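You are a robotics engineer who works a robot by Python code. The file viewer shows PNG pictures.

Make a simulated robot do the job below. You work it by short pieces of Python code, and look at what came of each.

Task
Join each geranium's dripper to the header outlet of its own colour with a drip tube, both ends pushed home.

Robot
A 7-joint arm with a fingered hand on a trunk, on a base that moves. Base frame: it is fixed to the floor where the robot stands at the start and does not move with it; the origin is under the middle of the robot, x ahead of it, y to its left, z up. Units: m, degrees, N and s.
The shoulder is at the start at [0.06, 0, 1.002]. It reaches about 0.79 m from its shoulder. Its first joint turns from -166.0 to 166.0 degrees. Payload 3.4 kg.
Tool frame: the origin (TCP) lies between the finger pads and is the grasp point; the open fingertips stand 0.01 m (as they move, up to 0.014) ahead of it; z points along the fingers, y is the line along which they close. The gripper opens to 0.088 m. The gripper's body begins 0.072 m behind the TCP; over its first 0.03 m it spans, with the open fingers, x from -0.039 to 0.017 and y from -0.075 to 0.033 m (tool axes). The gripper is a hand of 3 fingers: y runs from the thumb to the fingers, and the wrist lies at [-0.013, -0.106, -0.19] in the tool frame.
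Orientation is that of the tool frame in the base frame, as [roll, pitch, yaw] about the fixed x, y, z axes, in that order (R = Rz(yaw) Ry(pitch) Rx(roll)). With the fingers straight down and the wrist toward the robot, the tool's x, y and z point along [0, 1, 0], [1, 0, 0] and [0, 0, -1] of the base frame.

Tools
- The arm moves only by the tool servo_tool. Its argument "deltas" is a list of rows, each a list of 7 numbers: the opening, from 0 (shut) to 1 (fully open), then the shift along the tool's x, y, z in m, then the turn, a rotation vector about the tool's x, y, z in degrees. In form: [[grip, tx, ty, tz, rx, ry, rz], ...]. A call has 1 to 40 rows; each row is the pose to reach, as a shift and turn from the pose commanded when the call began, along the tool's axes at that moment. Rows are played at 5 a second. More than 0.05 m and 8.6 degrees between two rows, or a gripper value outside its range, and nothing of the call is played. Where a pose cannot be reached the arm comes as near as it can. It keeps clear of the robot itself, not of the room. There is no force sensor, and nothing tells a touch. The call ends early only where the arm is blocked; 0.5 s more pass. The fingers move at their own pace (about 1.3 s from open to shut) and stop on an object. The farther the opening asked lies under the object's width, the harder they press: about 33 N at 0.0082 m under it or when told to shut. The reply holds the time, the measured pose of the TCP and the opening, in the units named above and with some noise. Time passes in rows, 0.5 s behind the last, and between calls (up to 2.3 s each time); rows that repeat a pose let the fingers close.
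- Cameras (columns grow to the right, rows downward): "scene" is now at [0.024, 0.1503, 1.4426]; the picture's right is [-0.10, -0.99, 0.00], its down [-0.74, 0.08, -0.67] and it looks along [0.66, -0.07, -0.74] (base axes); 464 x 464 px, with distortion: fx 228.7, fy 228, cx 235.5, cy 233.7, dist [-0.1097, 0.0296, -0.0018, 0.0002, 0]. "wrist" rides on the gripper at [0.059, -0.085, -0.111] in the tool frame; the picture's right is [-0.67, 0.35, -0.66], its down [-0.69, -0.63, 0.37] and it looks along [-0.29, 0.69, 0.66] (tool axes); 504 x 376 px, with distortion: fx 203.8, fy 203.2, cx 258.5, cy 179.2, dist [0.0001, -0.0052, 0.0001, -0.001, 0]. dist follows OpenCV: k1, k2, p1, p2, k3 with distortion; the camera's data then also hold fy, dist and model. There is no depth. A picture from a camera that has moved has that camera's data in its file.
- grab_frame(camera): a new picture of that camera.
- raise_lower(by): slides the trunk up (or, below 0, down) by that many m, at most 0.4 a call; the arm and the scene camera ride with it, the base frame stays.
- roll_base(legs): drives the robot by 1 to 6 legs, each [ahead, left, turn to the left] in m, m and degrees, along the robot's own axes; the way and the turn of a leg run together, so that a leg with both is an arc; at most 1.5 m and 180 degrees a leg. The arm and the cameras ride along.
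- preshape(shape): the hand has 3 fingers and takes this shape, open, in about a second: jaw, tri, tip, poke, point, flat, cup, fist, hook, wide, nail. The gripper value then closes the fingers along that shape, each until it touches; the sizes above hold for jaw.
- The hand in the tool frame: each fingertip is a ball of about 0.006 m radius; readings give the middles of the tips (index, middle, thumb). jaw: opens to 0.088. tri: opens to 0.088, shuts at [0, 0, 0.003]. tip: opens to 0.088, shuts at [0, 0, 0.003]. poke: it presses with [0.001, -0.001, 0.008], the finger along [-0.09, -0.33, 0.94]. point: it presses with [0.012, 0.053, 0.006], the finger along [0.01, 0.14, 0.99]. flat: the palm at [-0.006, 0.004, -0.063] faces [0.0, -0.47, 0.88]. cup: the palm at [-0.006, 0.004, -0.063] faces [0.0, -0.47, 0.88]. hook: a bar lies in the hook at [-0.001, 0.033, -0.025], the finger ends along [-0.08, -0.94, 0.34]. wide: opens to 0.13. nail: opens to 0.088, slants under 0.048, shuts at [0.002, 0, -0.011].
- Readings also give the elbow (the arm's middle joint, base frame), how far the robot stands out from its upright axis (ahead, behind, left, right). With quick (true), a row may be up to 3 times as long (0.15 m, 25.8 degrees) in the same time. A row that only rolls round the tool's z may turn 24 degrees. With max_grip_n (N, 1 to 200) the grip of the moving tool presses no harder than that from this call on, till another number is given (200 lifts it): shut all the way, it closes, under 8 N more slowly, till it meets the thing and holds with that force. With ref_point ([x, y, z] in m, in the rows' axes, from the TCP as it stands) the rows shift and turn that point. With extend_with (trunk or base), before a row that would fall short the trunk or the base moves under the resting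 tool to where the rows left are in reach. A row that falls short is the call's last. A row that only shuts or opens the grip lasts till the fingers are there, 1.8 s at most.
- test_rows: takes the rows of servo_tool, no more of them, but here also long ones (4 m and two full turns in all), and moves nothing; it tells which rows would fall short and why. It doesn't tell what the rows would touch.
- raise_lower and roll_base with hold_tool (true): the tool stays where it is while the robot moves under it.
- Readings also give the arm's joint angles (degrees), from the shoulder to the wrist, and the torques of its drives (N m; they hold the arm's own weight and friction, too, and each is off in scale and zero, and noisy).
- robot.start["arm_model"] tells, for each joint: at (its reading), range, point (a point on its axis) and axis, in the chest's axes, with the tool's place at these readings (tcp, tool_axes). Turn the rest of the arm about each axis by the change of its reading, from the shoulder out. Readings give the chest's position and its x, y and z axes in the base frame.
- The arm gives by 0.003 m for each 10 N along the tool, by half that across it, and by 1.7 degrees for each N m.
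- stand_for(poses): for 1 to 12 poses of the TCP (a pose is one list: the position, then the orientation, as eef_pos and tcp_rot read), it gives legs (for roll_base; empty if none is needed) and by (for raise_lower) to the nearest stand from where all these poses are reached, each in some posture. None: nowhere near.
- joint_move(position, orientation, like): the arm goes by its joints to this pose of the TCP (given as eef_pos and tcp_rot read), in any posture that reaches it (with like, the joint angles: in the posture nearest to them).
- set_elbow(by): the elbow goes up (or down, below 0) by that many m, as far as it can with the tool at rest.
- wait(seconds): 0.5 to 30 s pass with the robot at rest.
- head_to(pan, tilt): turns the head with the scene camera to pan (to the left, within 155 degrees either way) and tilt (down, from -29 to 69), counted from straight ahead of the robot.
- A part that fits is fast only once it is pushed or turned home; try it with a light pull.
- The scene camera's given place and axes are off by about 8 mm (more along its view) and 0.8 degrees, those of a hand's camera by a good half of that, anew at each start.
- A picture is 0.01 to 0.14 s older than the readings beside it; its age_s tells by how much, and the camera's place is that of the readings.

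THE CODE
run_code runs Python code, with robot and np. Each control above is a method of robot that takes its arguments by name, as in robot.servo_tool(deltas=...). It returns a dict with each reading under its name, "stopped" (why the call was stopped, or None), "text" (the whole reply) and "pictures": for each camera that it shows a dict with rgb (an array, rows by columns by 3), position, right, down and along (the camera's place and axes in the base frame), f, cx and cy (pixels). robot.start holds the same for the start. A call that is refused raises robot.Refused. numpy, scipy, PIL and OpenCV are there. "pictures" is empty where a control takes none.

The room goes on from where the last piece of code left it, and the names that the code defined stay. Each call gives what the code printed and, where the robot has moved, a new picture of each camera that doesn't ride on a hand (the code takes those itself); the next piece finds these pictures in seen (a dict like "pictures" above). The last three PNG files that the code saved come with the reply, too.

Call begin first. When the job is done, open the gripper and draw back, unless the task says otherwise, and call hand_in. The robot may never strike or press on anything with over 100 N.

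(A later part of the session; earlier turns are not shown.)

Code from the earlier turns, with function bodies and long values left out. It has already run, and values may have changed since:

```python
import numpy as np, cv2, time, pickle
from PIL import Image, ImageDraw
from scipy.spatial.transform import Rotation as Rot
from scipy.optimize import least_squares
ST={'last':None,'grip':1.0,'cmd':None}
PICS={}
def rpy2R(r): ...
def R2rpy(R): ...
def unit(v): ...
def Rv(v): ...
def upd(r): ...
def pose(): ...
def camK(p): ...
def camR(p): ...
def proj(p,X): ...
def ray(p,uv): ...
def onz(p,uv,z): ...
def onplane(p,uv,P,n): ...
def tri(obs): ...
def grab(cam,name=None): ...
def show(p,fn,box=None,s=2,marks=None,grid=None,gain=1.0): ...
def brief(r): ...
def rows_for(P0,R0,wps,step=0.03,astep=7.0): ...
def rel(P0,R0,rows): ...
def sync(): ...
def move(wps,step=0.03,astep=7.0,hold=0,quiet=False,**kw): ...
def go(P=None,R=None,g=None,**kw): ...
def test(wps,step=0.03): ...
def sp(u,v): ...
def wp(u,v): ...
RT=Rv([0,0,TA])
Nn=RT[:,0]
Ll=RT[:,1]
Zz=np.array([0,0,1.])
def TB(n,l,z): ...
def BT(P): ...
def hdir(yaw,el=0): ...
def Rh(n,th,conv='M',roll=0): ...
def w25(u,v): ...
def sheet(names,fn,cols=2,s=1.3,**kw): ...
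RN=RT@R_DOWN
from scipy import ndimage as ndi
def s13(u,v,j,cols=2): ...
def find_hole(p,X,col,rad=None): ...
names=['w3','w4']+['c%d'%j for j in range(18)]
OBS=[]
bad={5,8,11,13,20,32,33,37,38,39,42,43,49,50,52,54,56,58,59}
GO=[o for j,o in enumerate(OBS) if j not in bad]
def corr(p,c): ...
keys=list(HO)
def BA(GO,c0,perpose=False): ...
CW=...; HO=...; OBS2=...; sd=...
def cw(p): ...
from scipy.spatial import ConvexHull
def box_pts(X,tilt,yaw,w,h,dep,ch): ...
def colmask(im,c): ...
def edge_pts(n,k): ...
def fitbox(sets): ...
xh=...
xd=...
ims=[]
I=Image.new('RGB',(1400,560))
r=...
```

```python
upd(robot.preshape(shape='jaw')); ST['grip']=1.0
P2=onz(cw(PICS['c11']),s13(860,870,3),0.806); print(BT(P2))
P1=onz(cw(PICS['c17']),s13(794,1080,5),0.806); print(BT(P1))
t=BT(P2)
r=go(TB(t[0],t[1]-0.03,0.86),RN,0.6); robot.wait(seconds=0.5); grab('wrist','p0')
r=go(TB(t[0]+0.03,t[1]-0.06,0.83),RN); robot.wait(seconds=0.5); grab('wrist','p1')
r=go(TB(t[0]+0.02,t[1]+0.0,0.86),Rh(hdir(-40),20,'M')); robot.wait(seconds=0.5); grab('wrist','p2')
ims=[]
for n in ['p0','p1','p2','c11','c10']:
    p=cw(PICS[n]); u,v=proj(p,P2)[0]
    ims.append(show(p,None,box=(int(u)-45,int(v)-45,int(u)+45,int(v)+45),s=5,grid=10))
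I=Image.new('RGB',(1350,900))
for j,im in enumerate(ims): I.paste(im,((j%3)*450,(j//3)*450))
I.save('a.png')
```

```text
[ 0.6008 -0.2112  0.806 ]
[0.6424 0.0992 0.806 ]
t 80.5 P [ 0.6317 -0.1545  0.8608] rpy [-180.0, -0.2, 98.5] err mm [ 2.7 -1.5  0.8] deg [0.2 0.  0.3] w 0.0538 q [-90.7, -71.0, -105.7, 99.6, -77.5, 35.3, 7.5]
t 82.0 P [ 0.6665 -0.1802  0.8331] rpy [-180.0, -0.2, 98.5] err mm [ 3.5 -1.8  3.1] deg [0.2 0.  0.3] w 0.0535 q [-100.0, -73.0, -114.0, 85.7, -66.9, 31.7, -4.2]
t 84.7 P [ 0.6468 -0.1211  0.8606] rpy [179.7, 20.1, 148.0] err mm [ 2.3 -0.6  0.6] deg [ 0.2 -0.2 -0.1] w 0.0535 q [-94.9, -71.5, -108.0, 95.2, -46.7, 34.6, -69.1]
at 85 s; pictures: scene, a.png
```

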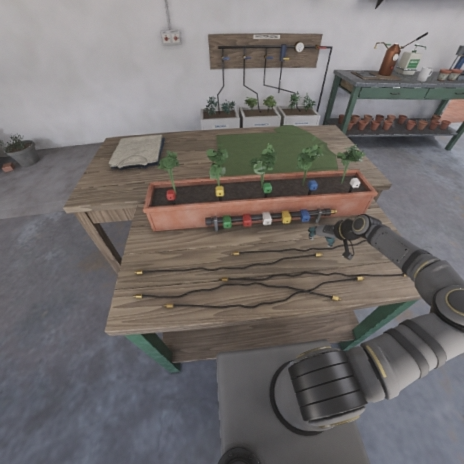

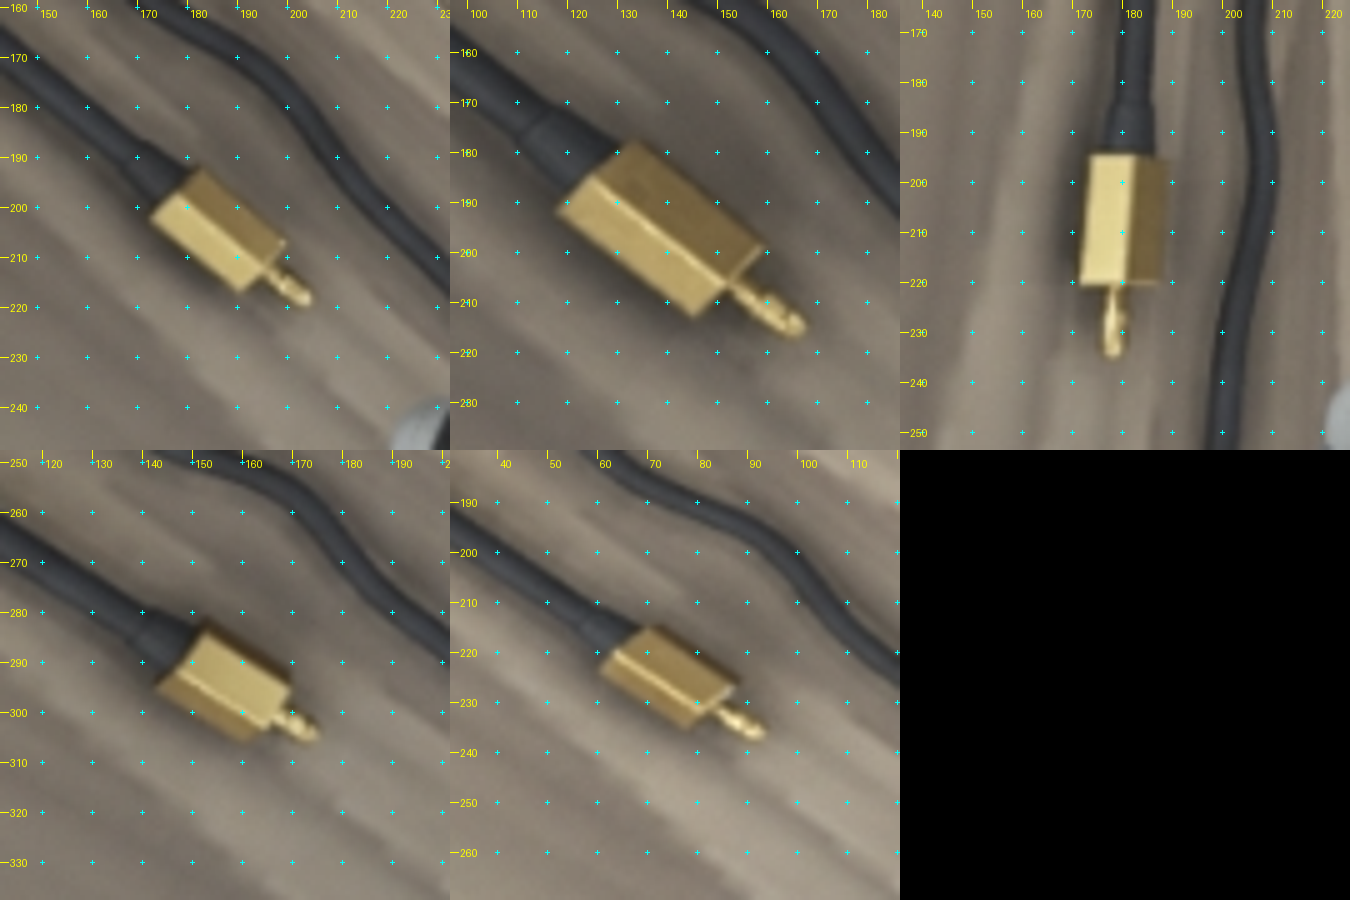

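```python
A,B,C=cw(PICS['p0']),cw(PICS['p1']),cw(PICS['p2'])
pts={'rear_top_far':[(182.6,192.2),(133.2,177.5),(188.7,195.3)],
'rear_top_near':[(178.2,197.6),(125,184.7),(182,194.6)],
'rear_bot_near':[(172.4,202),(117.5,191.8),(173.6,194.4)],
'front_top_far':[(199.6,206.8),(159.2,199),(187.3,220)],
'front_top_near':[(195.2,211.8),(151.8,206.4),(180.7,220.3)],
'front_bot_near':[(190.6,217),(145.5,213.2),(171.4,220.3)],
'tip':[(204.5,219.3),(167.3,215.8),(178,235)]}
for k,v in pts.items():
    X,e=tri(list(zip([A,B,C],v))); print(k,np.round(BT(X)*1000,1),e)
```

```text
rear_top_far [ 603.5 -200.   810.6] [[-0.0, -0.1], [-0.2, 0.1], [0.0, 0.2]]
rear_top_near [ 596.8 -200.3  811. ] [[-0.1, -0.1], [-0.3, 0.0], [0.1, 0.2]]
rear_bot_near [ 593.4 -199.9  805.1] [[0.1, 0.2], [-0.0, -0.4], [-0.1, -0.0]]
front_top_far [ 603.3 -219.6  811.1] [[0.4, 0.1], [-0.4, -0.4], [-0.3, 0.1]]
front_top_near [ 597.  -219.6  811. ] [[0.6, 0.4], [-0.1, -0.8], [-0.6, -0.3]]
front_bot_near [ 593.4 -219.9  805.2] [[0.2, 0.2], [-0.2, -0.5], [-0.2, 0.1]]
tip [ 600.3 -231.1  805.4] [[0.3, -0.1], [-0.4, -0.1], [-0.2, 0.1]]
at 85 s; pictures: none, as the robot has not moved
```

```python
lib4=r'''
AM=robot.start['arm_model']
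QAT=np.array(AM['at']); QR=np.array(AM['range']); AP=np.array(AM['point']); AX=np.array([unit(a) for a in AM['axis']])
T0=np.array(AM['tcp']); u_,s_,v_=np.linalg.svd(np.array(AM['tool_axes']).T); R0_=u_@v_
def _rod(a,t):
    K=np.array([[0,-a[2],a[1]],[a[2],0,-a[0]],[-a[1],a[0],0]]); return np.eye(3)+np.sin(t)*K+(1-np.cos(t))*K@K
def fk(q,full=False):
    R=np.eye(3); t=np.zeros(3); pts=[]; axs=[]
    for i in range(7):
        pts.append(R@AP[i]+t); axs.append(R@AX[i])
        Ri=_rod(AX[i],np.radians(q[i]-QAT[i])); t=R@(AP[i]-Ri@AP[i])+t; R=R@Ri
    if full: return R@T0+t,R@R0_,np.array(pts),np.array(axs)
    return R@T0+t,R@R0_
def chest():
    r=ST['last']; u,s,v=np.linalg.svd(np.array(r['chest axes']).T); return np.array(r['chest position']),u@v
def ik(P,R,q0,ch=None,wq=0.02,qpref=None):
    C,CR=ch or chest(); p=CR.T@(P-C); Rt=CR.T@R
    qpref=np.array(q0,float) if qpref is None else np.array(qpref,float)
    def res(q):
        a,b=fk(q); return np.r_[(a-p)*1000,Rot.from_matrix(b@Rt.T).as_rotvec(degrees=True)*3,(q-qpref)*wq*0.2]
    lo,hi=QR[:,0]+3,QR[:,1]-3
    s=least_squares(res,np.clip(q0,lo+.1,hi-.1),bounds=(lo,hi),max_nfev=100)
    a,b,pts,_=fk(s.x,True)
    return s.x,np.linalg.norm(s.fun[:6]),(CR@pts.T).T+C
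def stand(n,l,z=1.06): return TB(n,l,z),RT
'''
open('lib4.py','w').write(lib4); exec(lib4)
r=ST['last']; C,CR=chest(); a,b=fk(r['joint angles']); print(CR@a+C,r['eef_pos'],R2rpy(CR@b))
rng=np.random.default_rng(0)
def sols(P,R,ch,k=14):
    out=[]
    for j in range(k):
        q0=rng.uniform(QR[:,0]*0.7,QR[:,1]*0.7); q0[3]=90
        q,e,pts=ik(P,R,q0,ch,qpref=[0,0,0,80,0,0,0])
        if e<1 and not any(np.abs(q-o[0]).max()<10 for o in out): out.append((q,BT(pts[3])))
    for q,el in out: print('   ',np.round(q),np.round(el,2))
ch=stand(0.12,0.0)
print('pick L');sols(TB(0.642,0.099,0.81),Rh(Ll,35,'P'),ch)
print('ins h');sols(TB(0.735,-0.1,0.85),Rh(Nn,35,'P'),ch)
print('ins d');sols(TB(0.785,-0.1,0.97),Rh(Nn,35,'P'),ch)
print('pick R');sols(TB(0.55,-0.1,0.81),Rh(-Ll,35,'P'),ch)
```

```text
[ 0.6495 -0.121   0.8604] [0.6468, -0.1211, 0.8606] [179.8649  19.9223 148.1884]
pick L
    [  -4.   43.   -7.  114.  119.   37. -100.] [0.38 0.01 1.23]
    [ 28.  47.  27. 114. -59. -20.  60.] [ 0.37 -0.09  1.22]
    [ 48.  59.  49. 114. -19.  -8.   5.] [ 0.36 -0.16  1.18]
    [ 36.  50.  36. 114. -53. -15.  49.] [ 0.37 -0.11  1.2 ]
    [130. -70. 121. 114. -45. -70. 110.] [0.36 0.17 1.13]
ins h
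    [  9.  47.  13.  95.  89. -44.  -7.] [ 0.39 -0.03  1.21]
    [151. -53. 144.  95. 132. -20. -23.] [0.39 0.09 1.19]
    [130. -81. 108.  95.  61.  24.  76.] [0.37 0.18 1.09]
    [-40.  62. -52.  95.  -4.  15. 123.] [0.38 0.13 1.16]
    [-33.  56. -42.  95. -36.  18. 149.] [0.39 0.1  1.19]
ins d
    [ -42.   68.  -76.   78. -141.  -38.  -94.] [0.38 0.14 1.15]
    [-35.  55. -56.  78.   4.  33. 106.] [0.38 0.11 1.2 ]
    [ 17.  44.  27.  78. 102. -55. -34.] [ 0.38 -0.05  1.23]
    [  7.  41.  12.  78. 112. -49. -37.] [ 0.38 -0.02  1.23]
    [  6.  41.  11.  78. -67.  49. 143.] [ 0.38 -0.02  1.23]
pick R
    [-42.  84. -65.  79.  33.  89. 169.] [0.4  0.15 1.07]
    [   4.   59.    9.   79.  -32.   88. -149.] [ 0.42 -0.01  1.16]
    [ -39.   79.  -58.   79. -155.  -86.   -6.] [0.4  0.14 1.09]
    [ 14.  62.  24.  79. 136. -93.  37.] [ 0.42 -0.05  1.15]
at 85 s; pictures: none, as the robot has not moved
```

```python
r=go(TB(0.50,-0.05,1.05),RN)
def jmove(P,R,like):
    q,e,_=ik(P,R,like); print('ik',np.round(q),e)
    r=upd(robot.joint_move(position=list(map(float,P)),orientation=R2rpy(R).tolist(),like=q.tolist()))
    ST['cmd']=(np.array(P,float),R.copy()); brief(r)
    Pm,Rm=pose(); print('err',np.round((Pm-P)*1000,1),np.round(Rot.from_matrix(Rm@R.T).as_rotvec(degrees=True),1))
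    if np.linalg.norm(Pm-P)>0.006: sync()
    return r
r=jmove(TB(0.53,0.05,1.0),Rh(Ll,35,'P'),[0,30,0,114,119,37,-100]); print(r['text'])
```

```text
t 88.5 P [0.5051 0.0211 1.0511] rpy [-179.8, 0.0, 98.2] err mm [ 3.1 -0.7  1.1] deg [-0.   0.2  0. ] w 0.0535 q [-36.0, -28.9, -40.4, 130.7, -24.0, 36.5, 7.8]
ik [ 10.  -5.  -5. 135.  71.  39. -57.] 0.001121132380552758
{'t': 91.0, 'eef_pos': [0.5178, 0.1246, 1.0004], 'tcp_rot': [180.0, -34.8, 98.4], 'width': 0.0535, 'stopped': None, 'joint angles': [2.0, -4.9, -12.1, 135.0, 70.6, 37.9, -57.1]}
err [ 0.4 -0.5  0.4] [-0.2 -0.   0.2]
t: 91.0
eef_pos: [0.5178, 0.1246, 1.0004]
tcp_rot: [180.0, -34.8, 98.4]
width: 0.0535
shape: jaw
fingertips: [[0.0051, 0.0322, 0.0032], [-0.009, 0.0328, 0.0038], [-0.0001, -0.0323, 0.0024]]
joint angles: [2.0, -4.9, -12.1, 135.0, 70.6, 37.9, -57.1]
joint torques: [0.43, -5.06, 0.28, -6.27, 0.47, 0.15, -0.04]
elbow: [0.1717, 0.0178, 1.3239]
trunk travel left (down, up): [-0.534, 0.056]
robot x, y, heading: [0.098, 0.0141, 8.1]
stands out: [0.486, 0.273, 0.266, 0.265]
chest position: [0.1005, 0.0141, 1.0615]
chest axes: [[0.9902, 0.1395, 0.0005], [-0.1395, 0.9902, -0.0005], [-0.0006, 0.0004, 1.0]]
head pan, tilt: [-5.8, 48.1]
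at 91 s; pictures: scene
```

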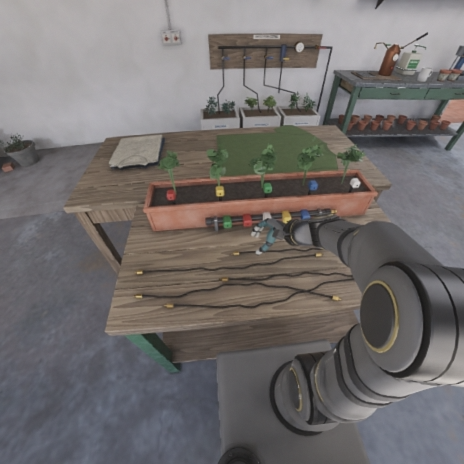

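```python
lib5=r'''
ZP=0.8055
def plug_pts(C,a,roll=0.0):
    """C body centre, a nose direction -> body pts, nose pts"""
    a=unit(a); l=unit(np.cross(Zz,a)); u=np.cross(a,l)
    an=np.radians(np.arange(6)*60+roll); ring=np.outer(np.cos(an),l)+np.outer(np.sin(an),u)
    body=np.r_[C-a*0.010+ring*0.0067,C+a*0.010+ring*0.0067]
    an=np.radians(np.arange(8)*45); ring=np.outer(np.cos(an),l)+np.outer(np.sin(an),u)
    nose=np.r_[C+a*0.010+ring*0.0017,C+a*0.020+ring*0.0019,C+a*0.0218+ring*0.0008]
    return body,nose
def brass(im):
    f=im.astype(float)+1; return ((f[...,0]+f[...,1])/2-f[...,2])/((f[...,0]+f[...,1])/2+25)
def sdist(P2,xy):
    h=ConvexHull(P2); return (xy@h.equations[:,:2].T+h.equations[:,2]).max(1)
def cover(p,C,a,xy,roll=0,soft=0.7):
    b,n=plug_pts(C,a,roll); d=np.minimum(sdist(proj(p,b),xy),sdist(proj(p,n),xy))
    return 1/(1+np.exp(np.clip(d/soft*2,-30,30)))
def fit_plug(ps,C0,yaw0,z=ZP,freez=False,fn='a.png',search=0.03):
    if isinstance(ps,dict): ps=[ps]
    C0=np.array(C0,float); C0[2]=z; dat=[]
    for j,p in enumerate(ps):
        B=brass(p['rgb']); f=p['rgb'].astype(float)
        okc=(f[...,1]>0.72*f[...,0])&(f[...,1]<1.05*f[...,0])
        B=np.where(okc,B,np.minimum(B,0.1))
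        uv=proj(p,C0)[0]; sc=p['f']/((C0-p['position'])@p['along'])
        yy,xx=np.mgrid[:B.shape[0],:B.shape[1]]
        if j==0 and search:
            m=np.hypot(xx-uv[0],yy-uv[1])<search*sc
            g=ndi.gaussian_filter(B,0.004*sc); k=np.argmax(np.where(m,g,-1)); uv=np.array([xx.ravel()[k],yy.ravel()[k]],float); C0=onz(p,uv,z)
        m=np.hypot(xx-uv[0],yy-uv[1])<0.030*sc
        bg=np.median(B[m]); fg=np.percentile(B[m],95); 
        dat.append((p,np.c_[xx[m],yy[m]].astype(float),np.clip((B[m]-bg-0.2*(fg-bg))/(0.6*(fg-bg)),0,1)))
    def res(x,soft):
        C=C0+np.array([x[0],x[1],x[3] if freez else 0])/1000
        return np.concatenate([cover(p,C,hdir(x[2]),xy,soft=soft)-t for p,xy,t in dat]+[[x[3]*0.01]])
    best=None
    for dy in (0,-25,25):
        x=np.array([0,0,yaw0+dy,0.])
        for soft in (2,0.7): s=least_squares(res,x,args=(soft,),x_scale=[1,1,3,1],max_nfev=25); x=s.x
        if best is None or s.cost<best.cost: best=s
    x=best.x; C=C0+np.array([x[0],x[1],x[3] if freez else 0])/1000
    if fn:
        I=Image.new('RGB',(480*len(ps),480))
        for j,p in enumerate(ps):
            u,v=proj(p,C)[0].astype(int); b,n=plug_pts(C,hdir(x[2]))
            I.paste(show(p,None,box=(u-48,v-48,u+48,v+48),s=5,marks=list(proj(p,b))+list(proj(p,C+hdir(x[2])*0.022))),(480*j,0))
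        I.save(fn)
    print('plug',np.round(BT(C),4),'yaw',round(x[2],1),'cost',round(best.cost,1))
    return C,x[2]
def wpic(name=None,wait=0.5):
    if wait: upd(robot.wait(seconds=wait))
    p=cw(grab('wrist',name)); p['tips']=np.array(ST['last']['fingertips'])
    if name: PICS[name]['tips']=p['tips']
    return p
'''
open('lib5.py','w').write(lib5); exec(lib5)
fit_plug([A,B,C],P2,-90,freez=True,fn='b.png')
upd(robot.preshape(shape='tip')); ST['grip']=1.0
t=BT(P1)
r=go(TB(t[0],t[1]-0.035,0.85),Rh(Ll,35,'P'),0.4)
p=wpic(); Cp,yaw=fit_plug(p,P1,90); show(p,'c.png')
```

```text
Traceback (most recent call last):
  File "code18", line 58, in <module>
    fit_plug([A,B,C],P2,-90,freez=True,fn='b.png')
    ~~~~~~~~^^^^^^^^^^^^^^^^^^^^^^^^^^^^^^^^^^^^^^
IndexError: only integers, slices (`:`), ellipsis (`...`), numpy.newaxis (`None`) and integer or boolean arrays are valid indices
at 91 s; pictures: none, as the robot has not moved
```

```python
fit_plug([cw(PICS[n]) for n in ('p0','p1','p2')],P2,-90,freez=True,fn='b.png')
upd(robot.preshape(shape='tip')); ST['grip']=1.0
t=BT(P1)
r=go(TB(t[0],t[1]-0.035,0.85),Rh(Ll,35,'P'),0.4)
p=wpic(); Cp,yaw=fit_plug(p,P1,90); show(p,'c.png')
```

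```text
plug [ 0.599  -0.2102  0.8068] yaw -88.9 cost 31.5
t 94.8 P [0.626  0.1544 0.8528] rpy [180.0, -34.8, 98.5] err mm [-0.7 -0.8  2.8] deg [-0.2 -0.   0.3] w 0.0367 q [1.8, 37.7, -7.2, 111.0, 103.1, 36.7, -86.9]
plug [0.6422 0.0972 0.8055] yaw 88.8 cost 9.4
at 95 s; pictures: scene, b.png, a.png, c.png
```

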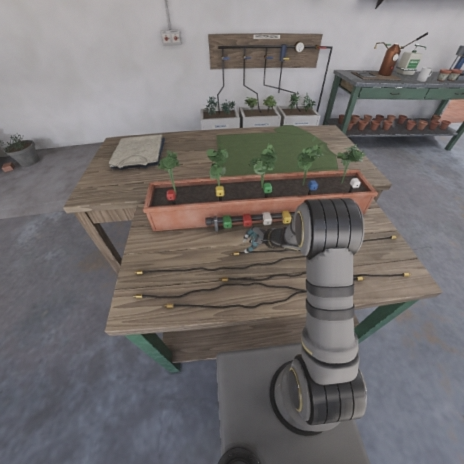

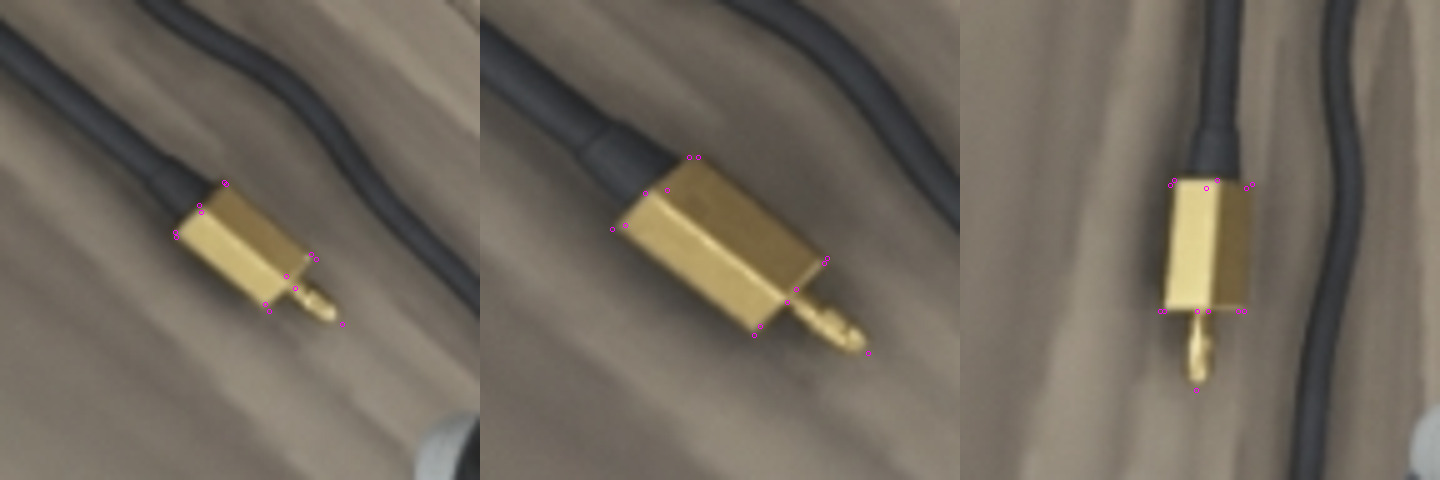

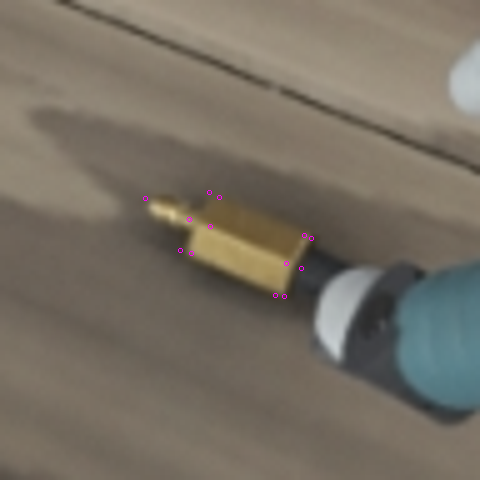

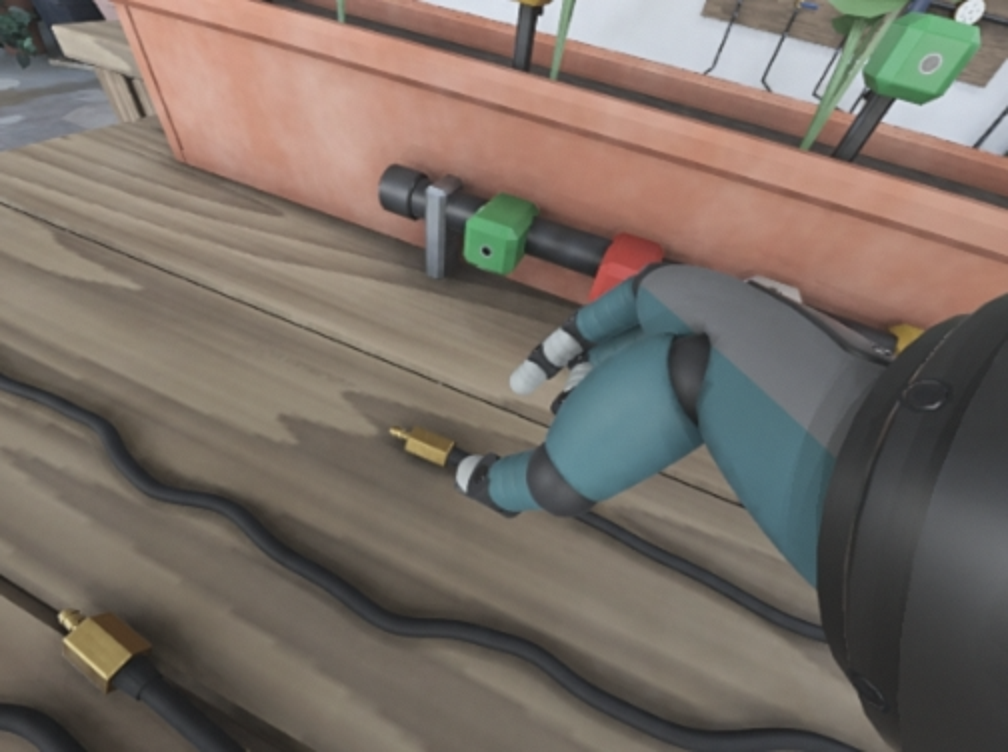

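```python
lib6=r'''
def meas(k=1):
    Ps=[pose()[0]]
    for i in range(k-1): upd(robot.wait(seconds=0.5)); Ps.append(pose()[0])
    return np.mean(Ps,0),pose()[1]
def prec(P,R,g=None,it=3,tol=0.0006,**kw):
    """go so that the MEASURED pose is P,R (free air only)"""
    P=np.array(P,float)
    Pm,Rm=pose(); Pc,Rc=ST['cmd']
    near=np.linalg.norm(Pm-P)<0.06
    dP=(Pc-Pm) if near else np.zeros(3)
    r=go(P+dP,R,g,quiet=True,hold=1,**kw)
    for i in range(it):
        if r['stopped'] or 'short' in r['text']: break
        Pm,Rm=pose(); e=P-Pm
        if np.linalg.norm(e)<tol: break
        if np.linalg.norm(e)>0.008: print('large error',e); break
        r=go(ST['cmd'][0]+e*0.9,R,quiet=True,hold=1)
    Pm,Rm=pose()
    print('at',np.round(BT(Pm),4),'err(T) mm',np.round(BT(Pm-P)*1000,1),'deg',np.round(Rot.from_matrix(Rm@R.T).as_rotvec(degrees=True),1),'w',r['width'],'q',r['joint angles'])
    return r
def tipsT():
    P,R=pose(); return np.array([BT(P+R@np.array(t)) for t in ST['last']['fingertips']])
ZB=(170,150,330,270)
'''
open('lib6.py','w').write(lib6); exec(lib6)
Rg=Rh(hdir(yaw),35,'P'); Cp=TB(0.6422,0.0978,ZP)
Pg=Cp-Rg@np.array([0,0,0.003])+Zz*0.0008
r=prec(Pg+Zz*0.015,Rg,0.36); p=wpic(); print(tipsT())
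r=prec(Pg+Zz*0.001,Rg,step=0.005,it=1); p2=wpic(); print(tipsT(),r['fingertips'])
sheet([p,p2],'a.png',s=4,box=ZB)
```

```text
at [0.6434 0.0959 0.8237] err(T) mm [ 1.2 -0.2 -0.1] deg [-0.1 -0.1  0.2] w 0.0324 q [-1.4, 41.8, -4.9, 110.8, 114.9, 34.0, -95.2]
[[0.6635 0.0986 0.8223]
 [0.639  0.0687 0.8529]
 [0.6207 0.0989 0.8219]]
at [0.6425 0.0936 0.8102] err(T) mm [ 0.4 -2.5  0.4] deg [-0.1 -0.1  0.2] w 0.0328 q [-1.4, 44.4, -5.0, 109.7, 116.8, 34.8, -97.3]
[[0.664  0.0948 0.8086]
 [0.6394 0.0649 0.8392]
 [0.6197 0.0953 0.8081]] [[0.0001, 0.0214, 0.0022], [-0.0072, -0.0026, -0.0403], [-0.0003, -0.0229, 0.0024]]
at 101 s; pictures: scene, a.png
```

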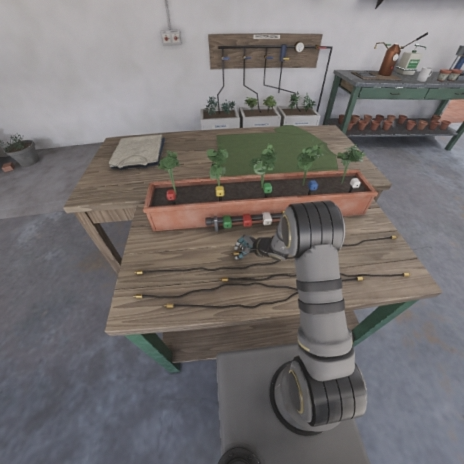

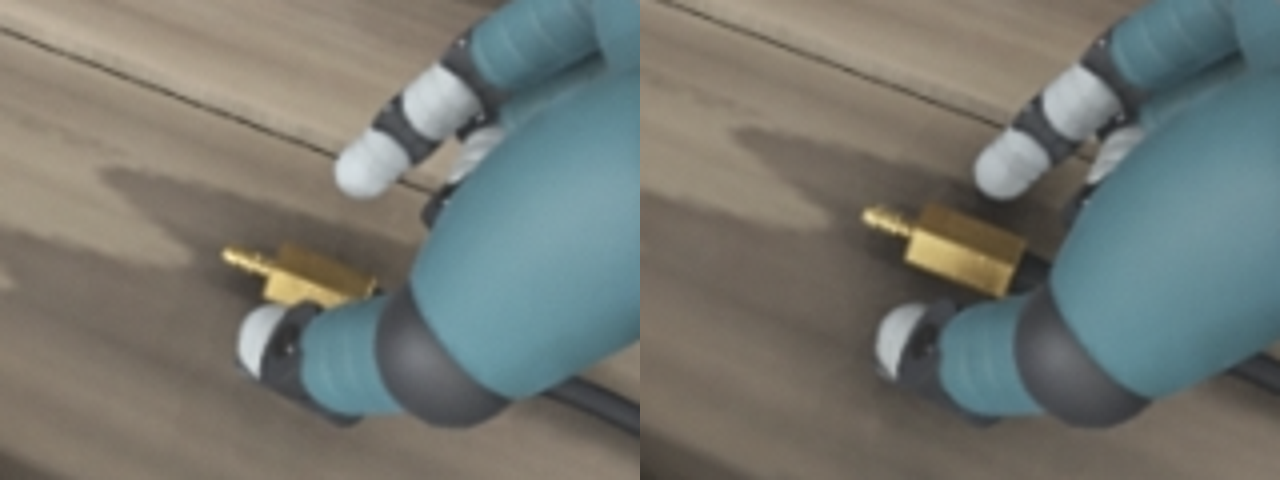

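```python
for j in range(5):
    r=upd(robot.wait(seconds=0.5)); print(np.round(BT(r['eef_pos'])*1000,1),r['tcp_rot'],r['joint angles'],r['chest position'])
print('cmd',np.round(BT(ST['cmd'][0])*1000,1),'want',np.round(BT(Pg)*1000,1))
r=go(ST['cmd'][0]+TB(0,0.0015,-0.0025),hold=1); print(BT(r['eef_pos']),tipsT(),r['fingertips'])
```

```text
[642.5  93.7 810.5] [179.9, -34.9, 97.3] [-1.4, 44.4, -5.0, 109.7, 116.8, 34.8, -97.3] [0.1009, 0.0141, 1.0615]
[642.4  93.4 810.5] [-180.0, -34.9, 97.3] [-1.4, 44.4, -5.0, 109.6, 116.7, 34.8, -97.2] [0.1008, 0.014, 1.0615]
[642.3  93.9 810. ] [-180.0, -34.9, 97.3] [-1.4, 44.5, -5.0, 109.7, 116.8, 34.8, -97.3] [0.1008, 0.0141, 1.0615]
[642.3  93.9 810. ] [-180.0, -34.9, 97.3] [-1.4, 44.5, -5.0, 109.7, 116.8, 34.8, -97.3] [0.1008, 0.0141, 1.0615]
[642.4  94.  810.1] [-180.0, -34.9, 97.3] [-1.4, 44.5, -5.0, 109.6, 116.8, 34.8, -97.3] [0.1008, 0.0142, 1.0615]
cmd [643.2  96.2 809. ] want [642.2  96.1 808.8]
t 103.8 P [0.6231 0.1864 0.8094] rpy [-180.0, -34.9, 97.3] err mm [ 0.4 -2.1  2.9] deg [-0.1 -0.   0.3] w 0.0332 q [-1.5, 44.7, -4.9, 109.3, 116.7, 34.6, -97.0]
[0.6433 0.0956 0.8094] [[0.6647 0.0966 0.8077]
 [0.6403 0.0667 0.8383]
 [0.6205 0.0968 0.8068]] [[0.0001, 0.0214, 0.0022], [-0.0072, -0.0026, -0.0403], [-0.0008, -0.0228, 0.0026]]
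at 104 s; pictures: scene
```

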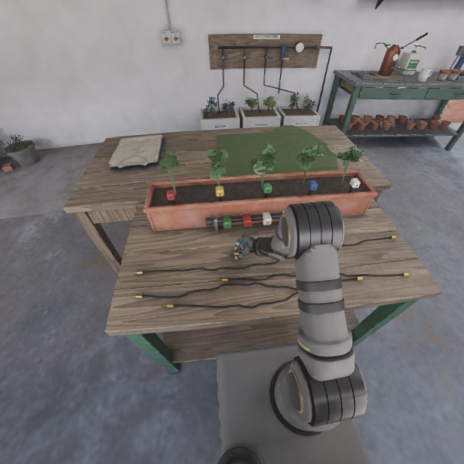

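```python
r=go(g=0.0,hold=2,max_grip_n=15); print(r['fingertips'],tipsT()); p=wpic()
r=go(ST['cmd'][0]+Zz*0.04,step=0.008); print(r['fingertips']); p2=wpic()
sheet([p,p2],'a.png',s=4,box=ZB)
```

```text
t 105.1 P [0.6245 0.1887 0.8106] rpy [179.5, -35.0, 97.4] err mm [1.8 0.2 4.1] deg [ 0.1 -0.4  0.1] w 0.0063 q [-1.6, 44.7, -4.9, 109.4, 117.6, 34.9, -97.8]
[[0.0016, 0.012, 0.0036], [-0.0072, -0.0026, -0.0403], [0.0012, -0.0123, 0.0029]] [[0.6571 0.1008 0.8087]
 [0.6417 0.0687 0.8395]
 [0.6328 0.1006 0.8088]]
t 107.3 P [0.6222 0.1868 0.847 ] rpy [-179.8, -35.0, 97.0] err mm [-0.5 -1.7  0.5] deg [-0.   0.2  0.1] w 0.0001 q [-1.3, 37.7, -4.7, 111.8, 110.3, 32.5, -89.9]
[[0.0015, 0.0022, 0.0037], [-0.0069, -0.0033, -0.0413], [-0.0007, -0.0033, 0.002]]
at 109 s; pictures: scene, a.png
```

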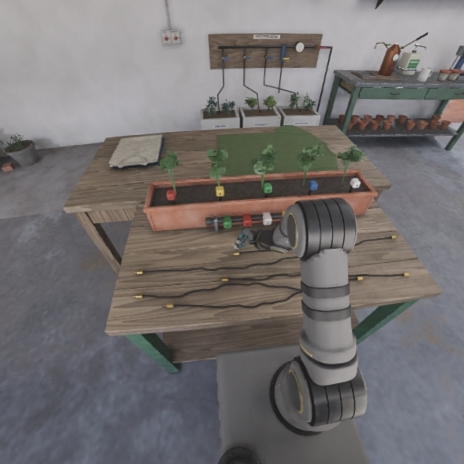

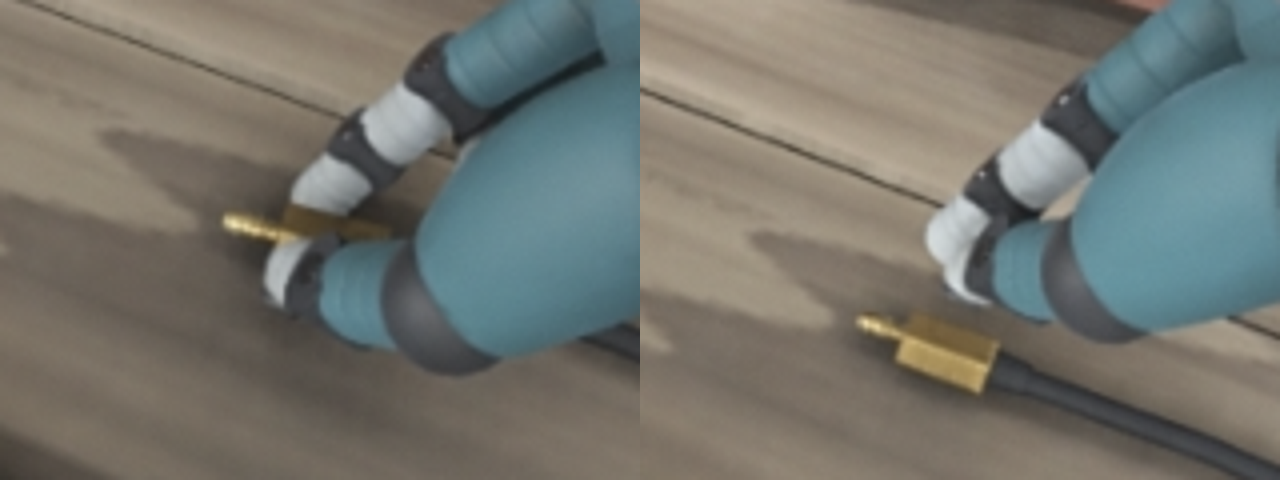

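```python
r=go(ST['cmd'][0]+TB(0,-0.035,0.0),g=0.33,max_grip_n=6); p=wpic(); Cp,yaw=fit_plug(p,Cp,90,fn='b.png')
Rg=Rh(hdir(yaw),35,'P'); Pg=Cp-Rg@np.array([0,0,0.003])+Zz*0.0008-hdir(yaw)*0.002
r=prec(Pg+Zz*0.008,Rg,0.30)
for j in range(6):
    r=go(ST['cmd'][0]-Zz*0.002,hold=1,quiet=True); print(np.round(BT(ST['cmd'][0])*1000,1),np.round(BT(r['eef_pos'])*1000,1),np.round(tipsT()[[0,2]]*1000,1).tolist(),r['fingertips'][::2],r['joint torques'])
p=wpic(); show(p,'a.png',s=5,box=ZB)
```

```text
t 111.6 P [0.6264 0.153  0.8488] rpy [-179.8, -35.0, 97.0] err mm [-1.3 -0.8  2.3] deg [-0.   0.2  0.1] w 0.0282 q [2.2, 38.2, -6.7, 111.1, 104.8, 36.1, -87.8]
plug [0.6415 0.0987 0.8055] yaw 90.5 cost 11.8
at [0.6413 0.095  0.8166] err(T) mm [-0.2 -0.  -0.2] deg [-0.1  0.1  0.1] w 0.0258 q [-0.6, 43.4, -4.6, 109.8, 113.1, 35.1, -95.3]
[640.5  95.6 814.9] [639.2  96.  815.7] [[657.0, 97.8, 812.9], [620.5, 95.8, 814.5]] [[-0.0003, 0.0178, 0.0032], [-0.0007, -0.0187, 0.001]] [0.36, -12.37, 0.32, -4.6, 0.25, 0.53, -0.05]
[640.5  95.6 812.9] [639.8  96.4 814. ] [[657.6, 98.2, 811.2], [621.1, 96.2, 812.8]] [[-0.0003, 0.0178, 0.0032], [-0.0007, -0.0187, 0.001]] [0.55, -12.38, 0.12, -4.55, 0.29, 0.53, -0.07]
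[640.5  95.6 810.9] [640.7  95.8 812.2] [[658.5, 97.6, 809.4], [622.0, 95.6, 811.0]] [[-0.0003, 0.0178, 0.0032], [-0.0007, -0.0187, 0.001]] [0.31, -12.46, 0.18, -4.57, 0.27, 0.56, -0.06]
[640.5  95.6 808.9] [640.8  96.1 810.3] [[658.5, 97.8, 807.5], [622.1, 95.9, 809.1]] [[-0.0003, 0.0178, 0.0032], [-0.0007, -0.0187, 0.001]] [0.27, -12.35, 0.2, -3.8, 0.17, 0.36, -0.06]
[640.5  95.6 806.9] [641.8  95.3 810.6] [[659.5, 97.1, 807.8], [622.5, 98.2, 807.8]] [[-0.0003, 0.0178, 0.0032], [0.0009, -0.0192, 0.0041]] [0.2, -9.3, 0.93, -2.13, -0.37, -0.1, -0.18]
[640.5  95.6 804.9] [641.2  94.3 809.4] [[659.0, 96.1, 806.7], [621.1, 95.2, 808.2]] [[-0.0003, 0.0178, 0.0032], [0.0002, -0.0201, 0.0016]] [0.27, -7.02, -0.83, 0.13, -0.52, -0.88, -0.37]
at 119 s; pictures: scene, b.png, a.png
```

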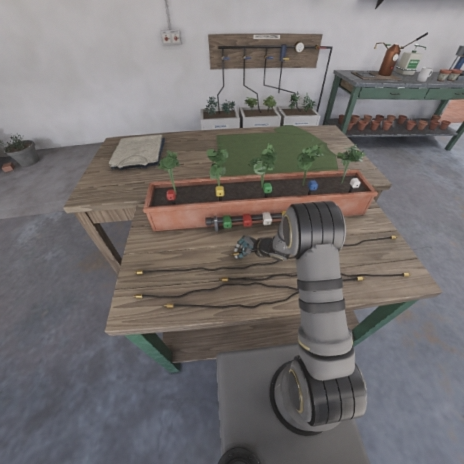

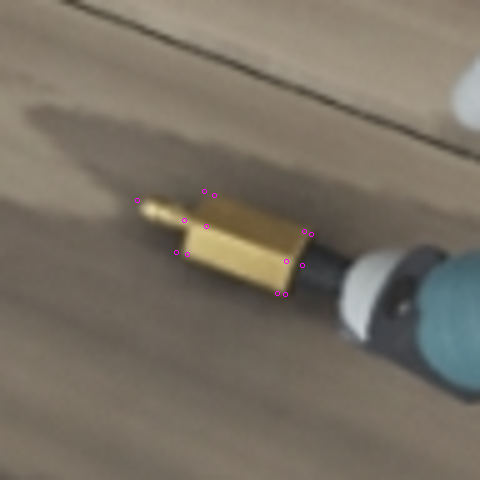

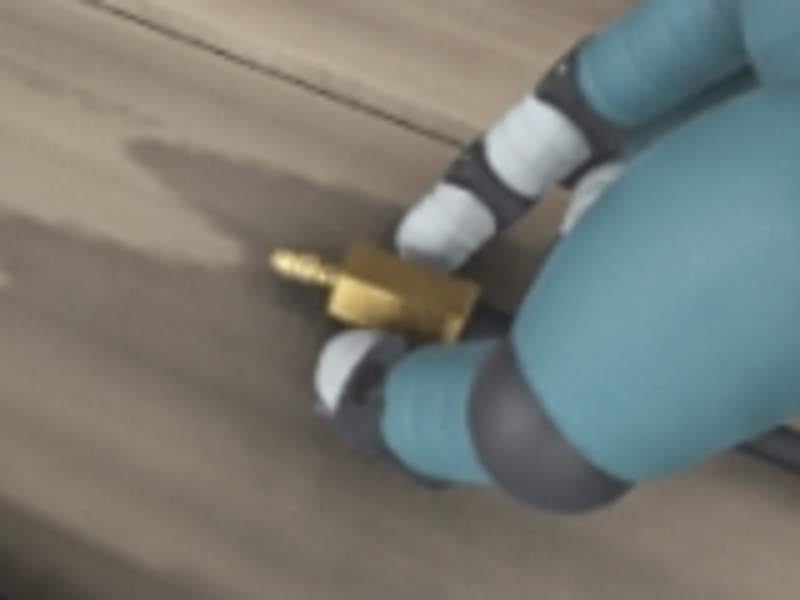

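```python
def rep(r): print(np.round(BT(ST['cmd'][0])*1000,1),np.round(BT(r['eef_pos'])*1000,1),np.round(tipsT()[[0,2]]*1000,1).tolist(),np.round(np.array(r['fingertips'])[::2]*1000,1).tolist(),r['width'],r['joint torques'][1:4:2])
r=go(g=0.0,hold=4,max_grip_n=6,quiet=True); rep(r); ps=[wpic()]; rep(ST['last'])
for j in range(3):
    r=go(ST['cmd'][0]+Zz*0.005,hold=1,quiet=True); rep(r); ps.append(wpic(wait=0))
sheet(ps,'a.png',s=4,box=ZB)
```

```text
[640.5  95.6 804.9] [639.7  95.  807.7] [[649.4, 96.7, 806.3], [627.0, 97.6, 808.5]] [[0.5, 9.7, 2.0], [2.7, -12.7, 0.9]] 0.0197 [-9.53, -1.98]
[640.5  95.6 804.9] [639.7  95.  807.7] [[649.4, 96.7, 806.3], [627.0, 97.6, 808.5]] [[0.5, 9.7, 2.0], [2.7, -12.7, 0.9]] 0.0199 [-9.49, -2.11]
[640.5  95.6 809.9] [640.3  94.4 811.6] [[650.0, 96.1, 810.2], [626.3, 95.2, 810.0]] [[0.5, 9.7, 2.0], [-0.2, -14.0, 1.9]] 0.015 [-12.4, -4.26]
[640.5  95.6 814.9] [641.   96.  816.1] [[648.1, 98.2, 815.3], [630.8, 97.7, 816.1]] [[1.3, 7.1, 1.9], [1.5, -10.2, 1.1]] 0.012 [-13.41, -4.11]
[640.5  95.6 819.9] [640.8  95.6 821. ] [[647.0, 98.7, 818.1], [632.7, 96.5, 818.4]] [[0.9, 6.3, 4.1], [-0.7, -8.1, 2.7]] 0.002 [-12.32, -4.61]
at 124 s; pictures: scene, a.png
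```

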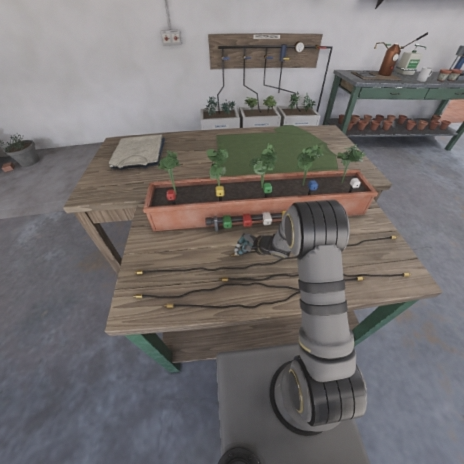

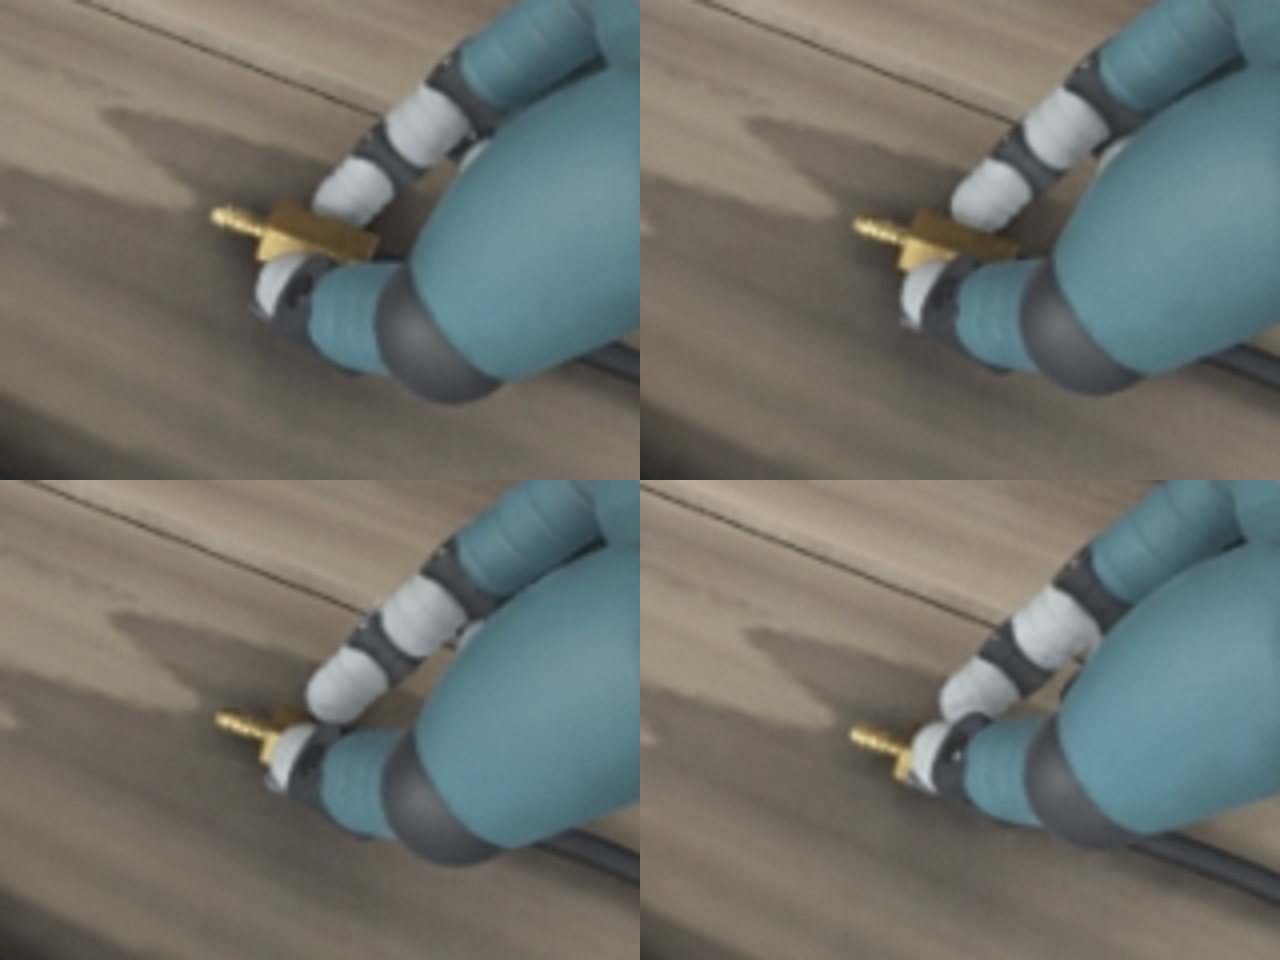

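```python
r=go(ST['cmd'][0]+Zz*0.02,quiet=True,max_grip_n=10)
r=go(ST['cmd'][0]+TB(0,-0.035,0.01),g=0.30,quiet=True); p=wpic(); Cp,yaw=fit_plug(p,Cp,90,fn='b.png')
Rg=Rh(hdir(yaw),35,'P'); Pg=Cp-Rg@np.array([0,0,0.003])+Zz*0.0008-hdir(yaw)*0.002
r=prec(Pg+Zz*0.008,Rg,0.27)
r=go(ST['cmd'][0]-Zz*0.0115,step=0.004,hold=1,quiet=True); rep(r)
r=go(g=0.0,hold=8,quiet=True); rep(r); ps=[wpic(wait=1.5)]; rep(ST['last'])
for j in range(3):
    r=go(ST['cmd'][0]+Zz*0.005,hold=1,quiet=True); rep(r); ps.append(wpic(wait=0))
sheet(ps,'a.png',s=4,box=ZB)
```

```text
plug [0.638  0.0986 0.8055] yaw 92.9 cost 10.7
at [0.6379 0.0941 0.8159] err(T) mm [-0.2 -0.8 -0.9] deg [-0.1  0.1  0.1] w 0.0254 q [0.5, 43.7, -4.3, 109.1, 109.3, 36.3, -94.2]
[637.8  94.4 804.7] [639.4  94.  808.6] [[649.9, 96.3, 807.3], [626.3, 96.2, 809.2]] [[0.7, 10.6, 2.1], [2.7, -13.0, 1.2]] 0.0228 [-9.91, -2.68]
[637.8  94.4 804.7] [638.5  94.1 808.9] [[649.0, 96.4, 807.6], [626.5, 95.4, 808.5]] [[0.7, 10.6, 2.1], [1.4, -12.0, 1.5]] 0.0154 [-9.03, -1.66]
[637.8  94.4 804.7] [638.6  94.2 808.9] [[649.1, 96.5, 807.6], [626.5, 95.5, 808.5]] [[0.7, 10.6, 2.1], [1.4, -12.0, 1.5]] 0.0154 [-9.08, -1.69]
[637.8  94.4 809.7] [638.5  93.9 812.4] [[647.5, 96.2, 811.5], [628.4, 94.0, 811.4]] [[1.0, 9.1, 1.8], [-0.1, -10.1, 1.2]] 0.0134 [-12.56, -4.27]
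[637.8  94.4 814.7] [637.2  94.4 816. ] [[645.3, 96.6, 815.3], [629.8, 94.9, 815.1]] [[1.1, 8.2, 1.6], [0.2, -7.3, 1.2]] 0.0098 [-12.64, -4.01]
[637.8  94.4 819.7] [637.3  95.6 820.8] [[642.8, 98.4, 818.3], [629.1, 96.2, 819.5]] [[0.7, 5.6, 3.5], [0.1, -8.2, 1.7]] 0.0002 [-12.91, -4.4]
at 137 s; pictures: scene, b.png, a.png
```

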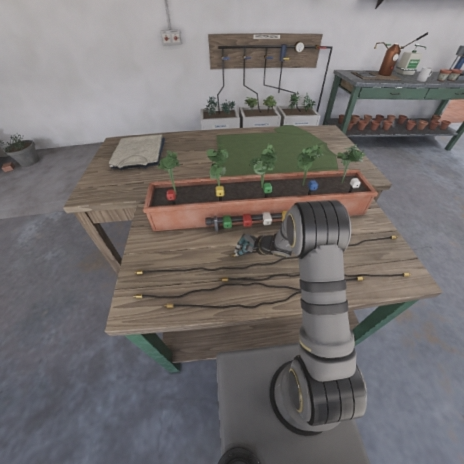

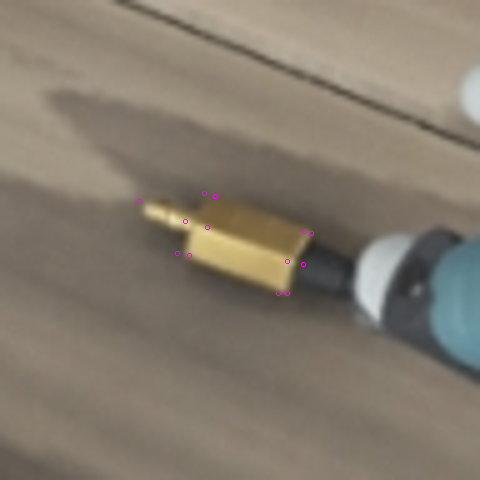

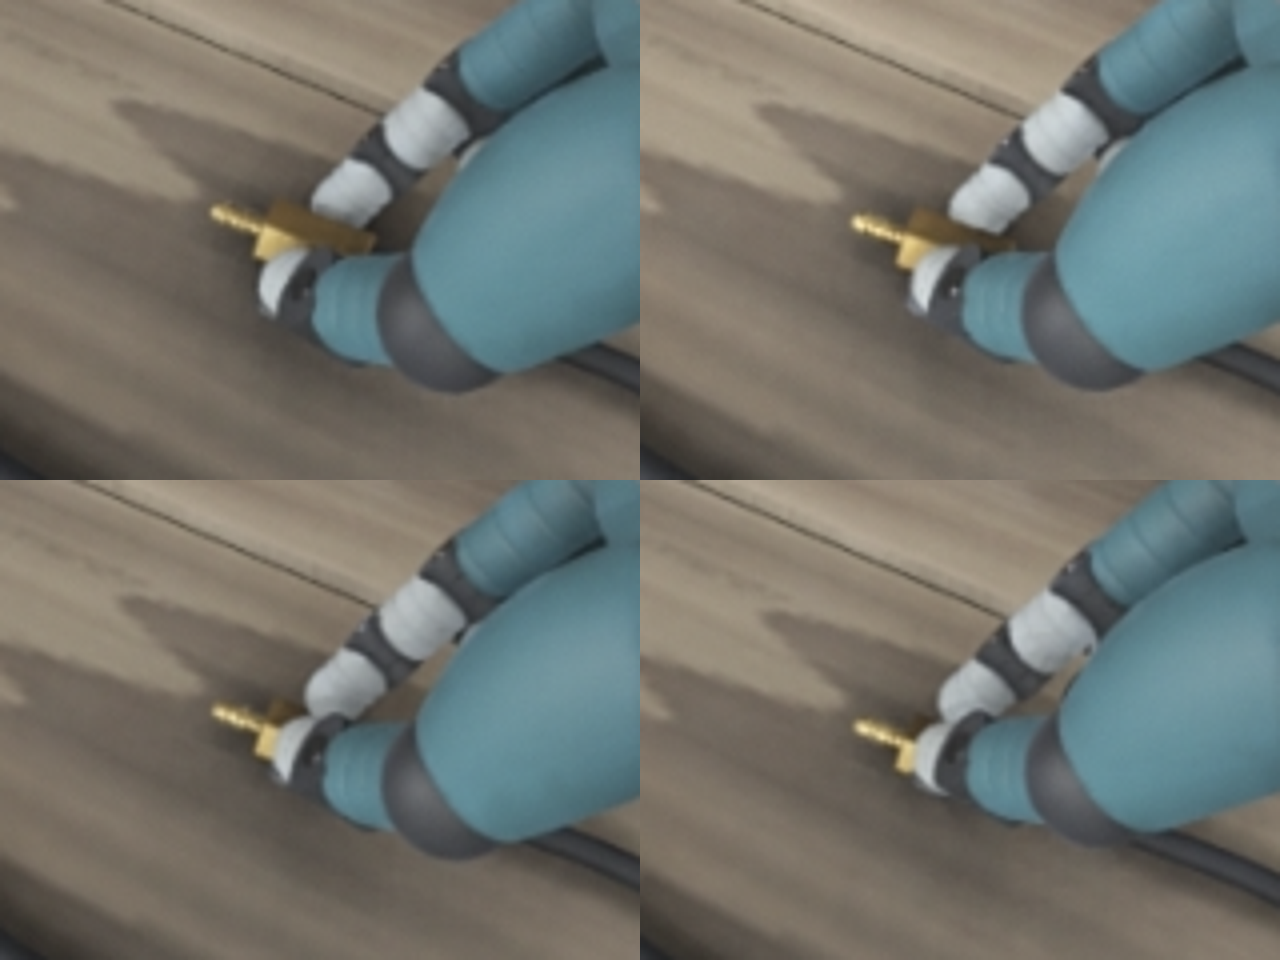

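```python
def tipmarks(p,idx=(0,2),r=0.006):
    P,R=p['tcp']; m=[]
    for i in idx:
        X=P+R@p['tips'][i]; d=unit(X-p['position']); a=unit(np.cross(d,Zz)); b=np.cross(d,a)
        m+=list(proj(p,[X]+[X+r*(a*np.cos(t)+b*np.sin(t)) for t in np.arange(0,6.28,0.4)]))
    return m
r=go(ST['cmd'][0]+Zz*0.03,g=0.3,quiet=True,max_grip_n=200); p1=wpic()
r=go(g=1.0,quiet=True); p2=wpic()
I=Image.new('RGB',(1440,1080))
for j,p in enumerate([ps[0],ps[3],p1]):
    I.paste(show(p,None,box=(210,170,300,260),s=6,marks=tipmarks(p)),((j%2)*600,(j//2)*540))
I.paste(show(p2,None,box=(190,130,330,300),s=3.1,marks=tipmarks(p2)),(600,540))
I.save('a.png')
```

```text
at 144 s; pictures: scene, a.png
```

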